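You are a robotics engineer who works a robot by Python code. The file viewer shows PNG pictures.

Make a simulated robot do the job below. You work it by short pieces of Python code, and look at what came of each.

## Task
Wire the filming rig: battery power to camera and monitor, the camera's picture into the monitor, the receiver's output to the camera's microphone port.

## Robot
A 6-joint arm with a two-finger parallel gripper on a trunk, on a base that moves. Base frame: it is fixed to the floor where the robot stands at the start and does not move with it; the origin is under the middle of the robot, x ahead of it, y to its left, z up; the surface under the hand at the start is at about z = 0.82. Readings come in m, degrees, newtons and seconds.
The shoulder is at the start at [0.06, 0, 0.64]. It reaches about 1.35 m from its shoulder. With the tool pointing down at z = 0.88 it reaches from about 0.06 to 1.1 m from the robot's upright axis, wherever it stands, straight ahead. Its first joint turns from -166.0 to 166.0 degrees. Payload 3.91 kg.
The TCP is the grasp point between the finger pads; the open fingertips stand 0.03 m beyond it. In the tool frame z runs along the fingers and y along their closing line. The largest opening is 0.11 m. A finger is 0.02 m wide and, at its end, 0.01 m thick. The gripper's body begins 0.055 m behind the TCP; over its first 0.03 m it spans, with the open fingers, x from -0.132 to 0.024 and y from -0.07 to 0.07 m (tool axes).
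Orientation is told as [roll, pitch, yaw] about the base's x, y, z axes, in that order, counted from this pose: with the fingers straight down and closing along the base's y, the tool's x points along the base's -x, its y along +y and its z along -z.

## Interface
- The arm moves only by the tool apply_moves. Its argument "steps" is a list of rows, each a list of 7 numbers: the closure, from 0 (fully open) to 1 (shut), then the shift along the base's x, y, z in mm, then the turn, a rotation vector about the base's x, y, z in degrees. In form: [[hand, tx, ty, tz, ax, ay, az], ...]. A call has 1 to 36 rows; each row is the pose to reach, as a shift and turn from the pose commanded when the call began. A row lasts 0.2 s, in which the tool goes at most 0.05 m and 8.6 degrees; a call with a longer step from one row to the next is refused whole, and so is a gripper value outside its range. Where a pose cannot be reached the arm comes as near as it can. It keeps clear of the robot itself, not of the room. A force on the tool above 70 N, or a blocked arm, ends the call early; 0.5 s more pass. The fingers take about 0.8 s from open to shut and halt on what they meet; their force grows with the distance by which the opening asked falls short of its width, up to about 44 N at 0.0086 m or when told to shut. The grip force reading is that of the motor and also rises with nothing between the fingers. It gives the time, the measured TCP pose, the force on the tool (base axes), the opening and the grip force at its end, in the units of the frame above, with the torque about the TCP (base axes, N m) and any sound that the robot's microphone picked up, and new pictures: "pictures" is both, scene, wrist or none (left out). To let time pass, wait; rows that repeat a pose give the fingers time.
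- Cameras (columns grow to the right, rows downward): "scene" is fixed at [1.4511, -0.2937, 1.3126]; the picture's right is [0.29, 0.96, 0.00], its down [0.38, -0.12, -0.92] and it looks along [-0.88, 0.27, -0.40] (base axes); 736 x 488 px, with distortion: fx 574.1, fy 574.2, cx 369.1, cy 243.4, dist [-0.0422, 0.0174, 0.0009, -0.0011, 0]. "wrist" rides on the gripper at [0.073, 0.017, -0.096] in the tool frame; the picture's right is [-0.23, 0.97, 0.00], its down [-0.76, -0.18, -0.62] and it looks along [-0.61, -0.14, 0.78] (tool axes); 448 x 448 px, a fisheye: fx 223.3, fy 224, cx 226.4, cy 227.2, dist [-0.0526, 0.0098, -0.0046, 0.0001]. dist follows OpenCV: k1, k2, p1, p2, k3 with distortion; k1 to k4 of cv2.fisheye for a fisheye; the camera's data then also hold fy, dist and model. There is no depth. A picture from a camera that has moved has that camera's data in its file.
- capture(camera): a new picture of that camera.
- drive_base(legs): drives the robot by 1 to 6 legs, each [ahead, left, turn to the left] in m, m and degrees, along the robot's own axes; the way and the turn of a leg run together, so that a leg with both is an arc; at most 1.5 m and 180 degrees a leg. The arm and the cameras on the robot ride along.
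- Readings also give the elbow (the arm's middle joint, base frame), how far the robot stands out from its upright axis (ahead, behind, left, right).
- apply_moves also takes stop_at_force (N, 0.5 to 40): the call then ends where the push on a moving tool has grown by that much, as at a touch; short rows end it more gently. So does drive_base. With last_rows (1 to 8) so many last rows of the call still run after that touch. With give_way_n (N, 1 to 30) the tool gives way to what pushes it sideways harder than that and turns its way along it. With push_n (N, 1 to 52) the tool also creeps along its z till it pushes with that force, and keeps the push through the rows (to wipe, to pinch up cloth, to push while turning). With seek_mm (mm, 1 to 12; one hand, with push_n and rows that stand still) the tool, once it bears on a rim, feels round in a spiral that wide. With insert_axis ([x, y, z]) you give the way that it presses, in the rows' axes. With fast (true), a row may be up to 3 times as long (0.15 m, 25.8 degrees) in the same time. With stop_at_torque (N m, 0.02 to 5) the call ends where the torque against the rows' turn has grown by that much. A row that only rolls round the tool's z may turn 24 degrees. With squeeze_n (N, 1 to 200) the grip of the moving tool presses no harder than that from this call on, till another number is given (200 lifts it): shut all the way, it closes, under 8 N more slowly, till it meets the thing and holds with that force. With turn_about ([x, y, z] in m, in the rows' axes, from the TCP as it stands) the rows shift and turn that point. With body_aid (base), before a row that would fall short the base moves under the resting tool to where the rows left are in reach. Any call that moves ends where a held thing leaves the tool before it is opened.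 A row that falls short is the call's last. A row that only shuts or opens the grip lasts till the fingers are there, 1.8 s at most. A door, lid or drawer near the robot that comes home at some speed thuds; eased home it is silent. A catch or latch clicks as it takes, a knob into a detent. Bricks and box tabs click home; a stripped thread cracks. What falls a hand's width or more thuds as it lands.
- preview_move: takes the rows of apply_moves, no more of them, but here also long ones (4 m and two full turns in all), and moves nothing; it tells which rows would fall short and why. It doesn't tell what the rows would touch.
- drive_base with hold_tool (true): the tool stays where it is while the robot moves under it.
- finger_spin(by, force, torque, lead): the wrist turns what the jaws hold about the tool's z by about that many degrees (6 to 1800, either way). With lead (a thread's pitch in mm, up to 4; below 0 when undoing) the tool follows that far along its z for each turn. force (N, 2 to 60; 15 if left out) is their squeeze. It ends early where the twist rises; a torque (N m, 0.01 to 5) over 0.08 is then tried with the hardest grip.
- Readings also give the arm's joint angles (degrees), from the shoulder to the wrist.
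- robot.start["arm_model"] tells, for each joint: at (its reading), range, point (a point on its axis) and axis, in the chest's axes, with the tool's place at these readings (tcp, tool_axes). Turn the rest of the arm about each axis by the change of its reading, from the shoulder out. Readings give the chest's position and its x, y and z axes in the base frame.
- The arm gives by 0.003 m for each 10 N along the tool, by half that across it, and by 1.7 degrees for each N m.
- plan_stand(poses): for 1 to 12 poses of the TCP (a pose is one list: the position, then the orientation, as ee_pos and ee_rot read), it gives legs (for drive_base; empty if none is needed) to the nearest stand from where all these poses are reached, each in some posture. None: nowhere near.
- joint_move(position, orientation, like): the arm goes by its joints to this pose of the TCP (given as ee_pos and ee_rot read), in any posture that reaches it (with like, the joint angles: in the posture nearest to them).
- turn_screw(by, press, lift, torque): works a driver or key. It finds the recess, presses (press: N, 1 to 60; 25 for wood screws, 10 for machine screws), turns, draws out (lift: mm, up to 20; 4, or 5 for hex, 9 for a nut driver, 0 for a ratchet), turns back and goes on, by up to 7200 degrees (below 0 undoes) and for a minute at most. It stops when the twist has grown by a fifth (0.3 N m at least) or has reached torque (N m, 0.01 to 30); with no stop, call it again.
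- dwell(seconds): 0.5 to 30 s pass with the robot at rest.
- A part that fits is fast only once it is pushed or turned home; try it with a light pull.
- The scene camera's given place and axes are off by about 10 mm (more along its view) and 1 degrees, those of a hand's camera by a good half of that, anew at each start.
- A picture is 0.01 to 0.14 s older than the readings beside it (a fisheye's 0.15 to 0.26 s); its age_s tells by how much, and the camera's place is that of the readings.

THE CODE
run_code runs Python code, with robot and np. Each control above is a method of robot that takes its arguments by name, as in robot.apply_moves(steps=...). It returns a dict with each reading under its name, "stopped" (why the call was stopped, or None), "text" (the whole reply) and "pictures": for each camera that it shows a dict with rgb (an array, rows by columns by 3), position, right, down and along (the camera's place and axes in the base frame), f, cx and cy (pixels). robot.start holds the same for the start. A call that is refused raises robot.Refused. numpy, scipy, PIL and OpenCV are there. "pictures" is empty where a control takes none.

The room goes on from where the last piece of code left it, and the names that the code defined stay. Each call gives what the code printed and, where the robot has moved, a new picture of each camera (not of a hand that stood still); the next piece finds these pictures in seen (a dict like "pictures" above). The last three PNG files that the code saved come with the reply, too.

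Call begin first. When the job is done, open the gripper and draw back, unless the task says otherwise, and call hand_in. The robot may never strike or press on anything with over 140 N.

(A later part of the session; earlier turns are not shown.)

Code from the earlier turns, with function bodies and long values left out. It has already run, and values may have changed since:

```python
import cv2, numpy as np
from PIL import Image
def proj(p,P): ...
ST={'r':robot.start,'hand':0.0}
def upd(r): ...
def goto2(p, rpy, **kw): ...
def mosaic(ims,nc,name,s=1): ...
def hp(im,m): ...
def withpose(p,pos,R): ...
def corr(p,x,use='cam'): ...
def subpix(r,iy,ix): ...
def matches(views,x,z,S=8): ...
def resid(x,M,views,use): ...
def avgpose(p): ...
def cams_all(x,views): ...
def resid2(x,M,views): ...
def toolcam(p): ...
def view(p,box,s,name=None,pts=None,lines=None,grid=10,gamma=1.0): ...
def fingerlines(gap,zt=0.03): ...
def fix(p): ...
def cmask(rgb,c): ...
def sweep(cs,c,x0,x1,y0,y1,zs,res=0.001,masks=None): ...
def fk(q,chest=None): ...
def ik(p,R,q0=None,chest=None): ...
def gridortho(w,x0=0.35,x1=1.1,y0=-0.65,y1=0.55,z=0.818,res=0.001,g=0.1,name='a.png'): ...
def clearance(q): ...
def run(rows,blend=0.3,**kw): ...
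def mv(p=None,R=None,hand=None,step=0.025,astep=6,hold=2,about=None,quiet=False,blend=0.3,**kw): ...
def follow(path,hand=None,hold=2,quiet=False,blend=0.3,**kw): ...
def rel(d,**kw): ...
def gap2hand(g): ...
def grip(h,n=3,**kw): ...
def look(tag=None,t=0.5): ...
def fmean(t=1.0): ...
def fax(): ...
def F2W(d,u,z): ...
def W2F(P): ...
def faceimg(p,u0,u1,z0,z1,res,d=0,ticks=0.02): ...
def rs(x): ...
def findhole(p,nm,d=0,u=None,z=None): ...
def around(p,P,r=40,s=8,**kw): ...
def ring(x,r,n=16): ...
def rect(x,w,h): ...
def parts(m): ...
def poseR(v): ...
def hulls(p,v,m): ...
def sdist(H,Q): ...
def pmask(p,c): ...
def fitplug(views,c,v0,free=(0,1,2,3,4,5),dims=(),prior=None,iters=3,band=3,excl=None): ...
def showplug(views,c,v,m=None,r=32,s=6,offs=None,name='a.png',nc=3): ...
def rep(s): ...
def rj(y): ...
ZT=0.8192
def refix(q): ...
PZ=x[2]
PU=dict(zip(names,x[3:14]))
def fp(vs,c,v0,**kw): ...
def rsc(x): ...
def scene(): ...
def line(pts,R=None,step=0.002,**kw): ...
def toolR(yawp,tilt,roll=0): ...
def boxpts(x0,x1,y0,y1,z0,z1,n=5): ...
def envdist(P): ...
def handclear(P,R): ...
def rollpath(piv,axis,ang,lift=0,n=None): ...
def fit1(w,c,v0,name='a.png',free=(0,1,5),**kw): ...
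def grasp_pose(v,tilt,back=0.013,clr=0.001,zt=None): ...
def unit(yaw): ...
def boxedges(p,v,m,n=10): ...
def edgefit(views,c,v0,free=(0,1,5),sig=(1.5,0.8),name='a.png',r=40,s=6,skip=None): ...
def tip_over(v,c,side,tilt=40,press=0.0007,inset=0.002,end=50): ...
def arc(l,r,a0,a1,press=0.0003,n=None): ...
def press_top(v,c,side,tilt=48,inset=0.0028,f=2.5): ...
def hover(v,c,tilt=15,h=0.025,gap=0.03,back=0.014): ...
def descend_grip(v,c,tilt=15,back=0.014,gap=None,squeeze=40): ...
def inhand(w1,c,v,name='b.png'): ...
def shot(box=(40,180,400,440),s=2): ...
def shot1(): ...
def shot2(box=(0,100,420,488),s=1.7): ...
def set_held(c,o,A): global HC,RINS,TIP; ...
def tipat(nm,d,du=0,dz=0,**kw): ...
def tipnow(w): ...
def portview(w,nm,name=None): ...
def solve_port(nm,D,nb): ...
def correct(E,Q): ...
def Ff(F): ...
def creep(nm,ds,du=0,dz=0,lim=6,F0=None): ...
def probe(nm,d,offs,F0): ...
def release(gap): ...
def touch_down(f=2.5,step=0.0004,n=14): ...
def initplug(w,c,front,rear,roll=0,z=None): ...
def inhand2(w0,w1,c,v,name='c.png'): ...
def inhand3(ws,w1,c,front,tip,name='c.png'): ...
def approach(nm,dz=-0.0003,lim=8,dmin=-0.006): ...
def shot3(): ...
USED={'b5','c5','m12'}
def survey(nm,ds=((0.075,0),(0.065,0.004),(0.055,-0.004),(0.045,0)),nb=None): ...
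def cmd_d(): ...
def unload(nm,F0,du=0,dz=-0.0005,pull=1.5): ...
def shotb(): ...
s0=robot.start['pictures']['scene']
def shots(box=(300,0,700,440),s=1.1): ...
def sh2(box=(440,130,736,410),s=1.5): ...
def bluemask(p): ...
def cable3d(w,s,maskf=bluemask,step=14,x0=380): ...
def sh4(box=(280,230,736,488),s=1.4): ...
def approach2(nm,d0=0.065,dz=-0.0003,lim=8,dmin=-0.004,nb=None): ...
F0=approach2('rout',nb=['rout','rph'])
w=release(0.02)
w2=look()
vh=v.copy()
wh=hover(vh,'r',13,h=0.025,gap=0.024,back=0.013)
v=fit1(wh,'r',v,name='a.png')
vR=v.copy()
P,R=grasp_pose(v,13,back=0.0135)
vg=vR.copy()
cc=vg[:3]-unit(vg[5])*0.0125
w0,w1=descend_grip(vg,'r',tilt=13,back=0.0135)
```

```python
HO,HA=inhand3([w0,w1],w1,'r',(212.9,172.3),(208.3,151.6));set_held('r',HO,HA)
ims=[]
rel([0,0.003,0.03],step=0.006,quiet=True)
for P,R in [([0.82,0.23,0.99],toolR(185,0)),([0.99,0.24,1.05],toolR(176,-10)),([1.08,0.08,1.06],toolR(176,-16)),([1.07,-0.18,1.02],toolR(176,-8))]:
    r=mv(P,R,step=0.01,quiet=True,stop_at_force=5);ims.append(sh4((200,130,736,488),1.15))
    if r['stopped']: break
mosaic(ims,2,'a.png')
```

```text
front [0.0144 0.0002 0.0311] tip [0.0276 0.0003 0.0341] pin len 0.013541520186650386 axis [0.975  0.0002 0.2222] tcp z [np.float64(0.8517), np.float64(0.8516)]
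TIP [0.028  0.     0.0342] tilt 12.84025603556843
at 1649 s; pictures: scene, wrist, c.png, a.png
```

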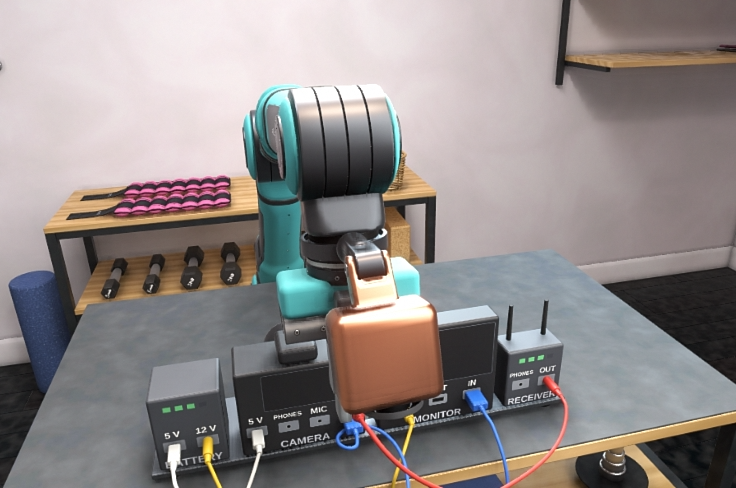

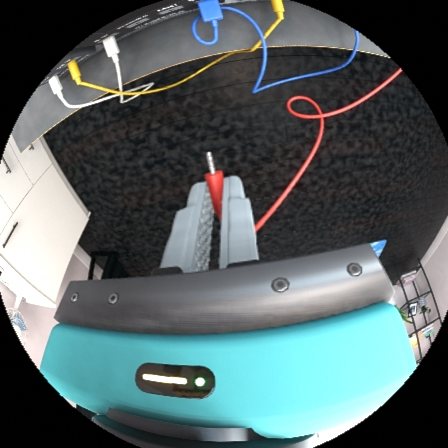

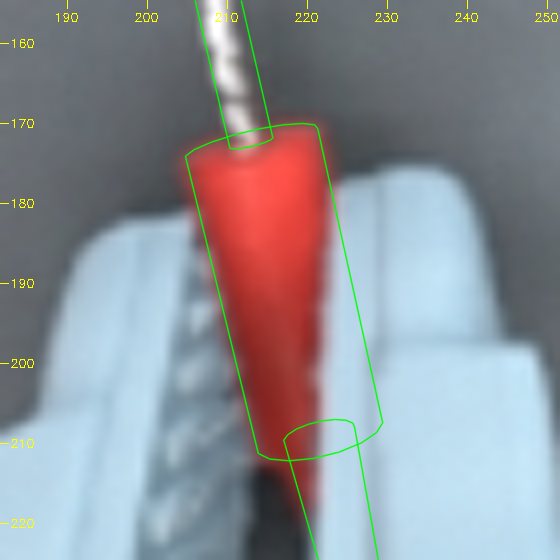

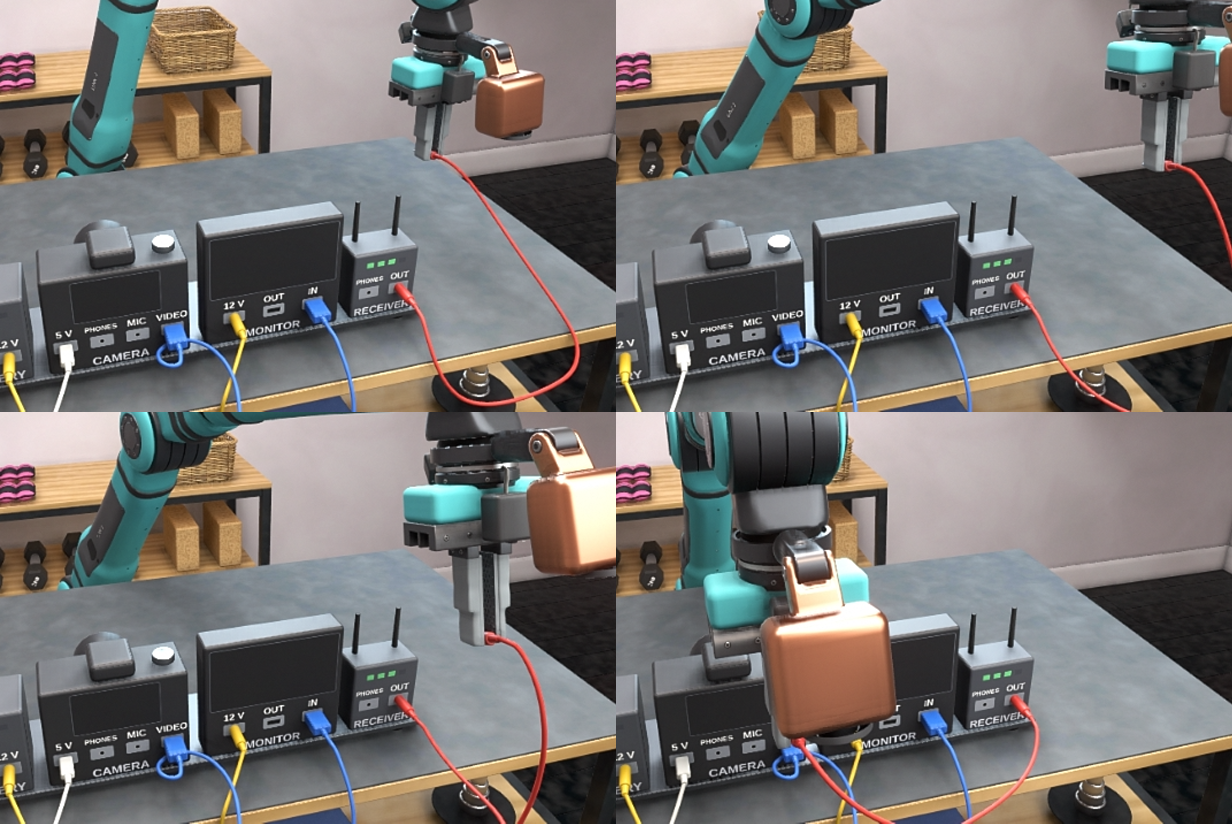

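```python
F0=approach2('cmic',d0=0.072,nb=['cmic','cph'],dmin=-0.004)
```

```text
kin: true-cmd [-0.09 -0.45  0.3 ] sd [0.74 0.67 0.33] rot [0.1  0.02 0.34]
vision 8 tip true-cmd (d,u,z) mm [-0.37 -0.2   0.93] sd [0.22 0.23 0.49] res 6.2
prior 8 tip true-cmd (d,u,z) mm [-0.42 -0.27  0.73] sd [0.2  0.22 0.41] res 6.0
cmd d 2.0 | meas d 2.8 du 0.2 dz 0.2 | F [ 0.6  0.5 -1. ] [0.01 0.   0.02] []
cmd d 1.0 | meas d -0.1 du 0.3 dz 0.1 | F [ 0.1 -0.2 -0.8] [-0.01  0.04  0.02] []
cmd d 0.0 | meas d 0.3 du 0.1 dz -1.1 | F [-0.3 -0.5  0.2] [-0.07  0.01  0.05] []
cmd d -1.0 | meas d -0.4 du 0.1 dz -1.3 | F [-0.6 -0.  -0.7] [0.03 0.02 0.  ] []
cmd d -2.0 | meas d -1.4 du -0.2 dz -0.6 | F [ 2.5 -0.  -0.4] [-0.01 -0.03  0.01] []
cmd d -3.0 | meas d -2.8 du 0.8 dz -1.4 | F [ 1.3 -1.5 -0.1] [-0.05  0.05  0.05] []
cmd d -4.0 | meas d -4.0 du -1.1 dz -0.2 | F [ 2.  -1.1  0. ] [-0.07 -0.02  0.11] []
at 1675 s; pictures: scene, wrist, a.png
```

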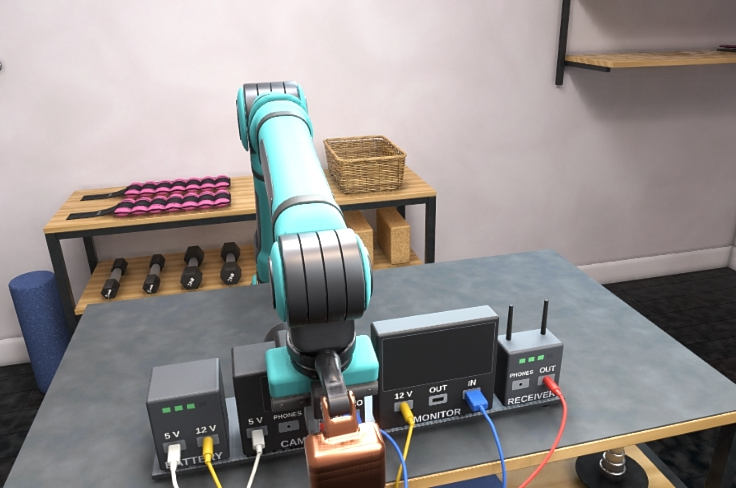

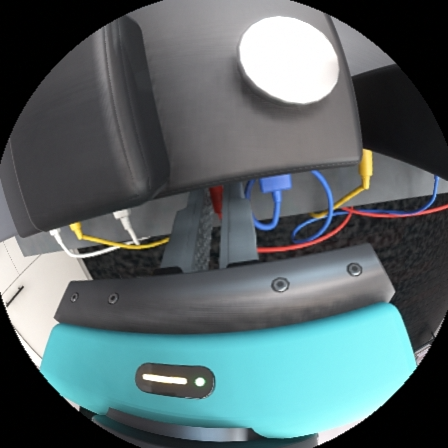

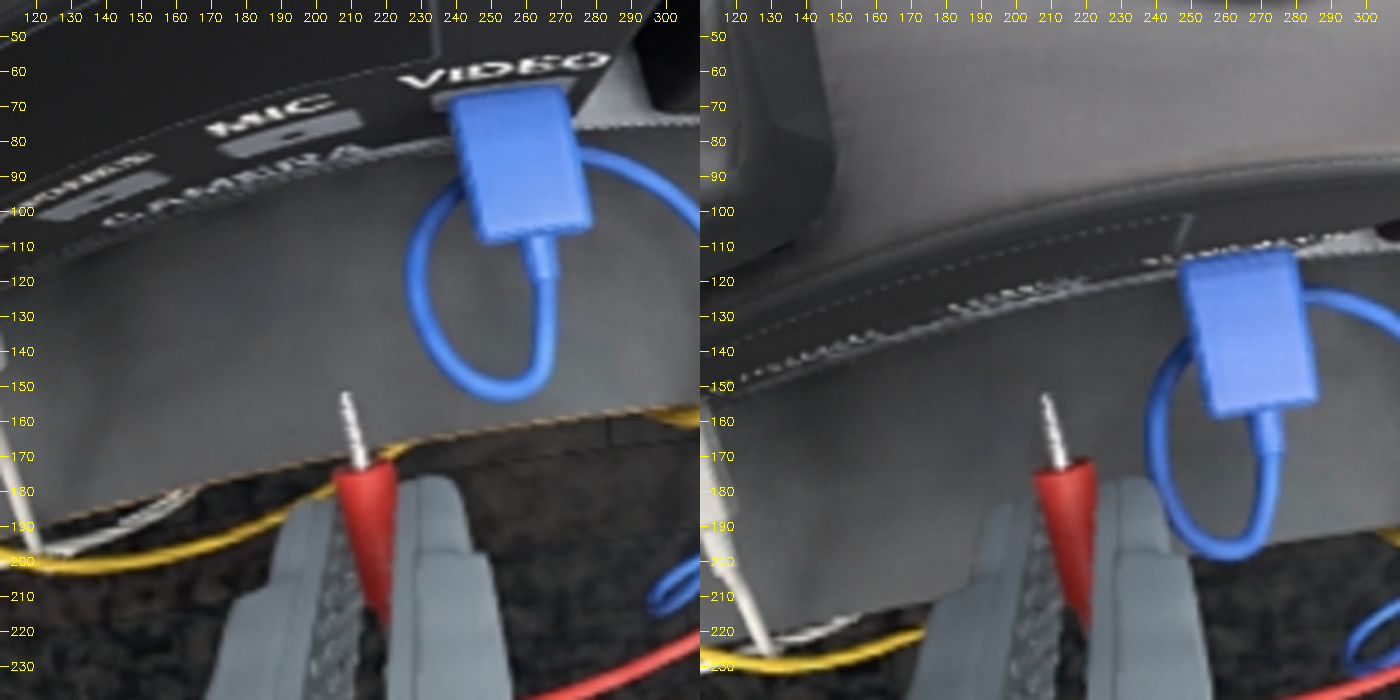

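```python
creep('cmic',np.arange(-0.005,-0.0215,-0.001),du=-0.0003,dz=-0.0003,lim=16,F0=F0);w=look()
```

```text
cmd d -5.0 | meas d -5.0 du -0.5 dz -0.4 | F [4.5 0.5 2.6] [ 0.01  0.03 -0.04] []
cmd d -6.0 | meas d -7.3 du -0.0 dz 0.3 | F [ 3.4 -0.9  1. ] [-0.02 -0.06 -0.05] []
cmd d -7.0 | meas d -7.4 du 0.1 dz 0.2 | F [ 3.7 -1.3  0. ] [-0.02 -0.07  0.06] []
cmd d -8.0 | meas d -7.5 du -0.2 dz 0.1 | F [ 3.4 -2.  -0.5] [-0.03 -0.07  0.09] []
cmd d -9.0 | meas d -6.9 du -0.0 dz 0.6 | F [ 3.8 -1.7  1.9] [-0.04 -0.04  0.08] []
cmd d -10.0 | meas d -8.5 du -0.7 dz 0.1 | F [ 6.1 -2.5 -1.4] [-0.06 -0.16  0.08] []
cmd d -11.0 | meas d -9.0 du -0.8 dz 0.0 | F [ 7.  -0.2  0.6] [-0.01 -0.09  0.  ] []
cmd d -12.0 | meas d -10.3 du -0.4 dz -1.3 | F [10.4 -0.2  1.8] [-0.06 -0.2   0.02] []
cmd d -13.0 | meas d -10.0 du -0.6 dz 0.0 | F [13.  -0.3  1.4] [-0.01 -0.21  0.  ] []
cmd d -14.0 | meas d -12.2 du -0.1 dz 0.2 | F [ 9.4 -2.8  0.2] [-0.06 -0.15  0.07] []
cmd d -15.0 | meas d -13.1 du -0.0 dz 0.1 | F [ 9.4 -1.1  1.4] [-0.01 -0.14 -0.01] ['heard: snap']
cmd d -16.0 | meas d -13.6 du -1.6 dz 0.3 | F [ 7.7 -2.7  1. ] [-0.07 -0.17  0.06] []
cmd d -17.0 | meas d -14.1 du -1.6 dz 0.3 | F [11.2 -0.6  1.7] [-0.01 -0.19  0.02] []
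cmd d -18.0 | meas d -13.9 du -1.5 dz 0.2 | F [13.4 -2.2 -0.8] [-0.05 -0.28  0.06] []
cmd d -19.0 | meas d -14.5 du -1.0 dz 0.4 | F [17.1 -1.9  1.6] [-0.03 -0.33  0.03] []
at 1695 s; pictures: scene, wrist
```

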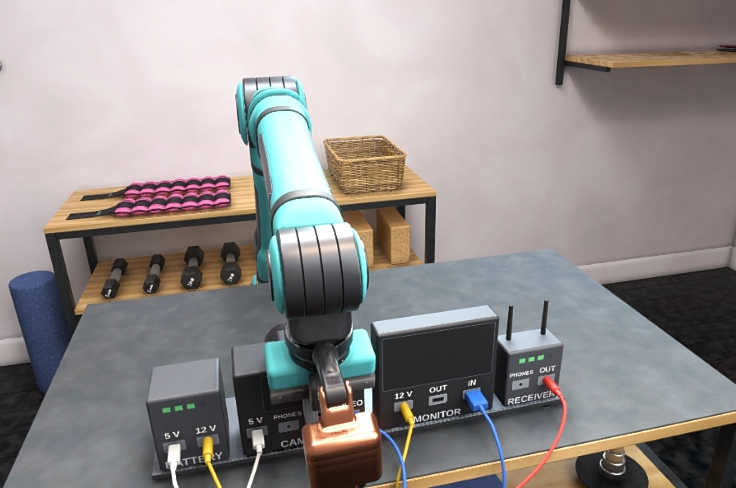

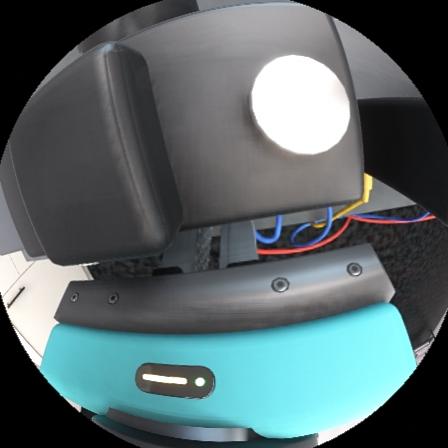

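```python
unload('cmic',F0,du=-0.0004,dz=-0.0003);w=release(0.017);USED.add('cmic')
mv(ST['cmd'][0]+[0.005,0,0.01],toolR(176.2,10),step=0.008,quiet=True);ims=[]
for names in (['b5','b12'],['c5'],['cmic','cvid'],['m12'],['min'],['rout']):
    u=np.mean([PU[n] for n in names]);P=F2W(0.075,u-0.012,0.945);R=toolR(176.2,10);assert handclear(P,R)>0.03
    mv(P,R,step=0.012,quiet=True);w=look();c=proj(w,F2W(0.012,u,PZ));ims.append(view(w,(int(c[0])-55,int(c[1])-40,int(c[0])+55,int(c[1])+45),4,grid=0))
mosaic(ims,3,'a.png')
```

```text
pull -3.0 N at cmd d -12.9 meas d -14.6
t 1703.7 pos [0.9395, -0.1858, 0.891] rot [-0.2, 12.9, -4.1] F [-0.4, 0.2, 0.1] gap 0.0176 0.0 q [1.0, 25.8, 0.0, 75.0, -0.4, 91.8, -0.8]
at 1727 s; pictures: scene, wrist, a.png
```

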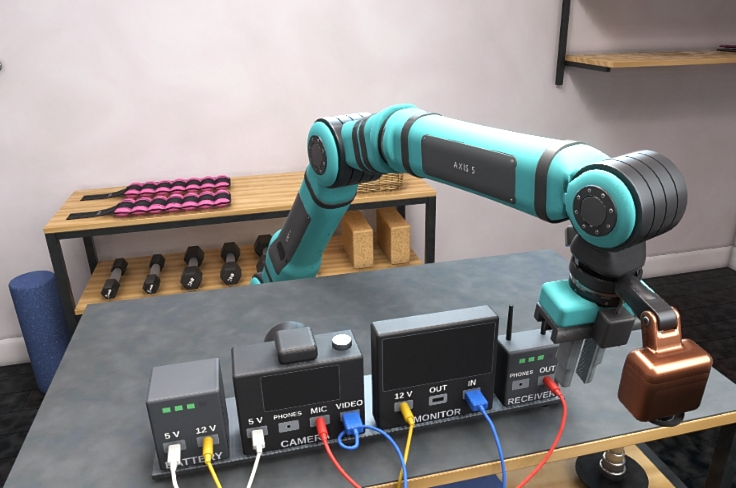

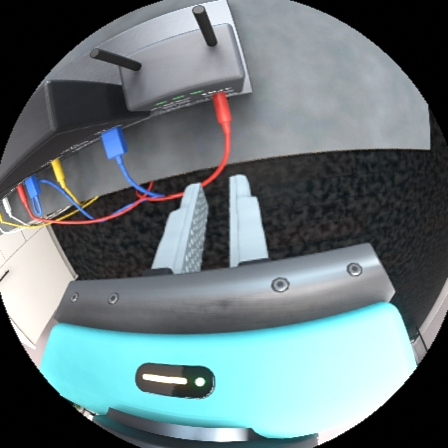

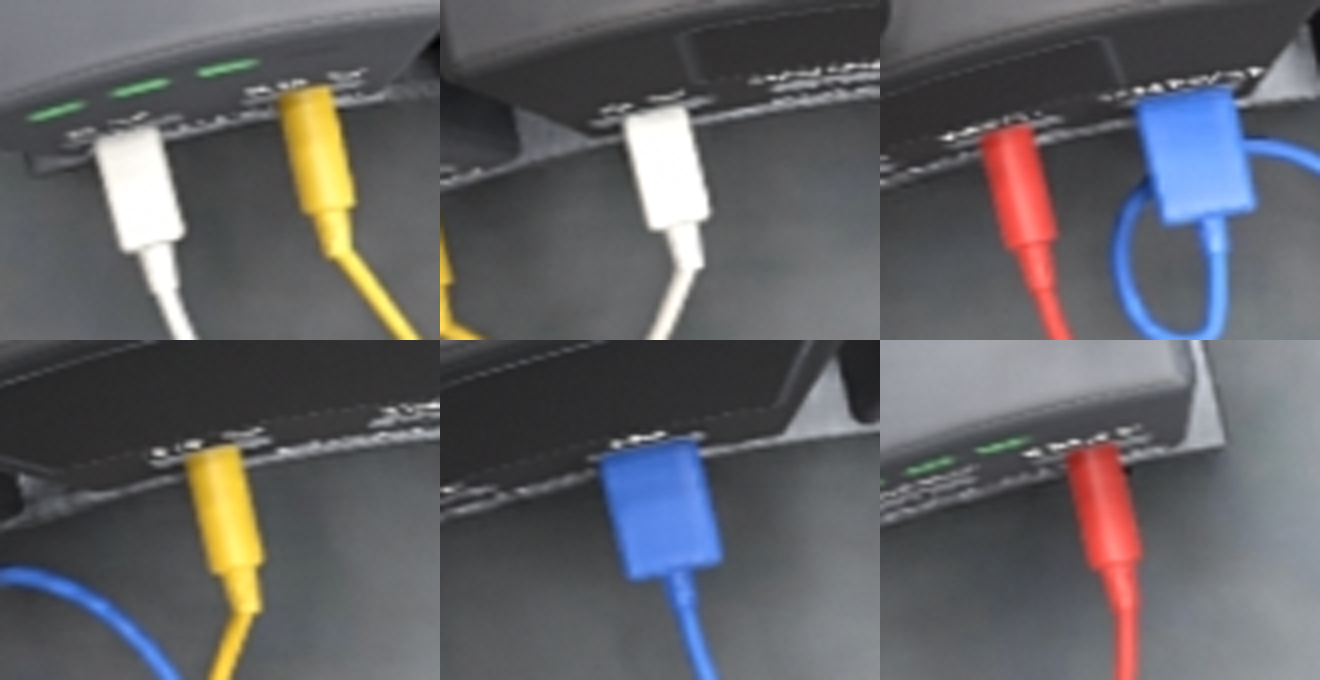

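```python
mv([1.0,0.09,1.04],toolR(176.2,0),step=0.012,quiet=True);mv([0.82,0.02,1.12],toolR(176.2,-5),step=0.015,quiet=True,hand=0.0);mv([0.62,-0.05,1.12],toolR(176.2,0),step=0.015,hand=0.0)
r=robot.dwell(seconds=8);upd(r);print(r['text']);s=scene()
view(s,(130,290,600,488),3,'a.png',grid=0)
d=np.abs(s['rgb'].astype(int)-s0['rgb'].astype(int)).clip(0,85).astype(np.uint8)*3;Image.fromarray(d).save('b.png')
```

```text
t 1736.0 pos [0.6196, -0.0516, 1.1212] rot [0.1, -0.2, -3.5] F [-0.1, -0.3, 0.2] gap 0.1101 0.1 q [-11.6, -10.0, 0.0, 94.8, 0.0, 94.9, 11.3]  
clock: 1744.0
ee_pos: [0.6196, -0.0516, 1.1209]
ee_rot: [0.0, -0.1, -3.5]
force: [-1.2, 0.1, 0.2]
mean force: [0.04, 0.03, -0.05]
wrist_torque: [-0.01, 0.04, 0.0]
finger_gap: 0.1101
finger_force: 0.0
joint angles: [-11.6, -10.0, 0.0, 94.9, 0.0, 95.0, 11.3]
elbow: [0.0789, -0.1236, 1.2316]
robot x, y, heading: [0.0759, -0.1133, -4.0]
stands out: [0.671, 0.305, 0.305, 0.305]
chest position: [0.1386, -0.1164, 0.6394]
chest axes: [[0.9978, -0.0664, -0.0021], [0.0664, 0.9978, -0.0002], [0.0021, 0.0001, 1.0]]
at 1744 s; pictures: scene, wrist, a.png, b.png
```

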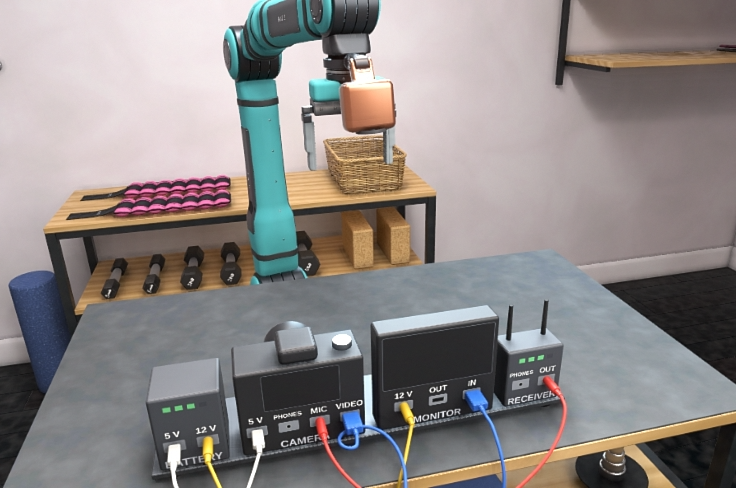

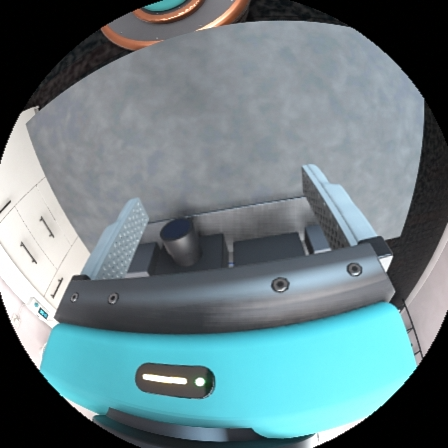

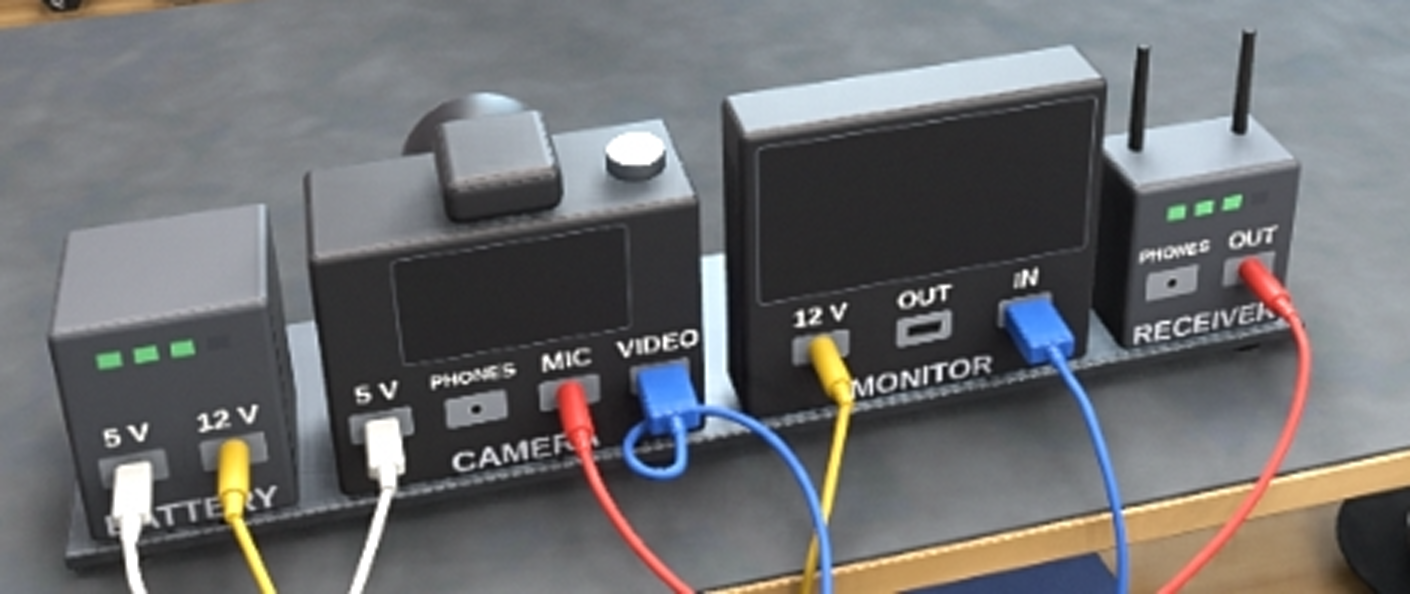

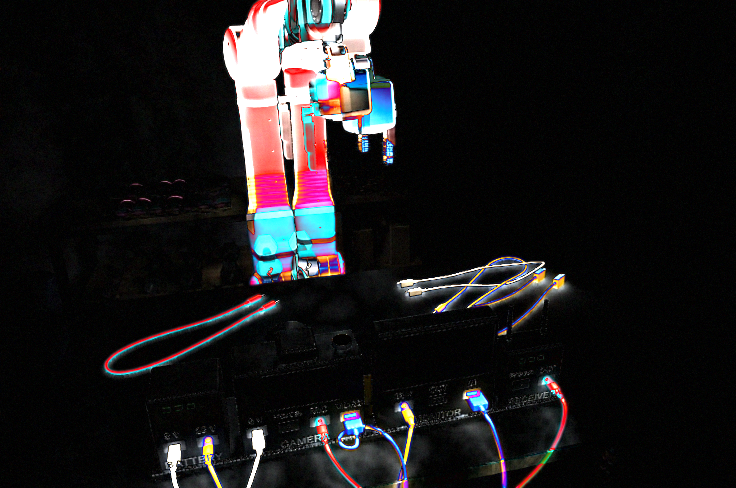

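Request:
hand_in()

```text
Handed in.
```

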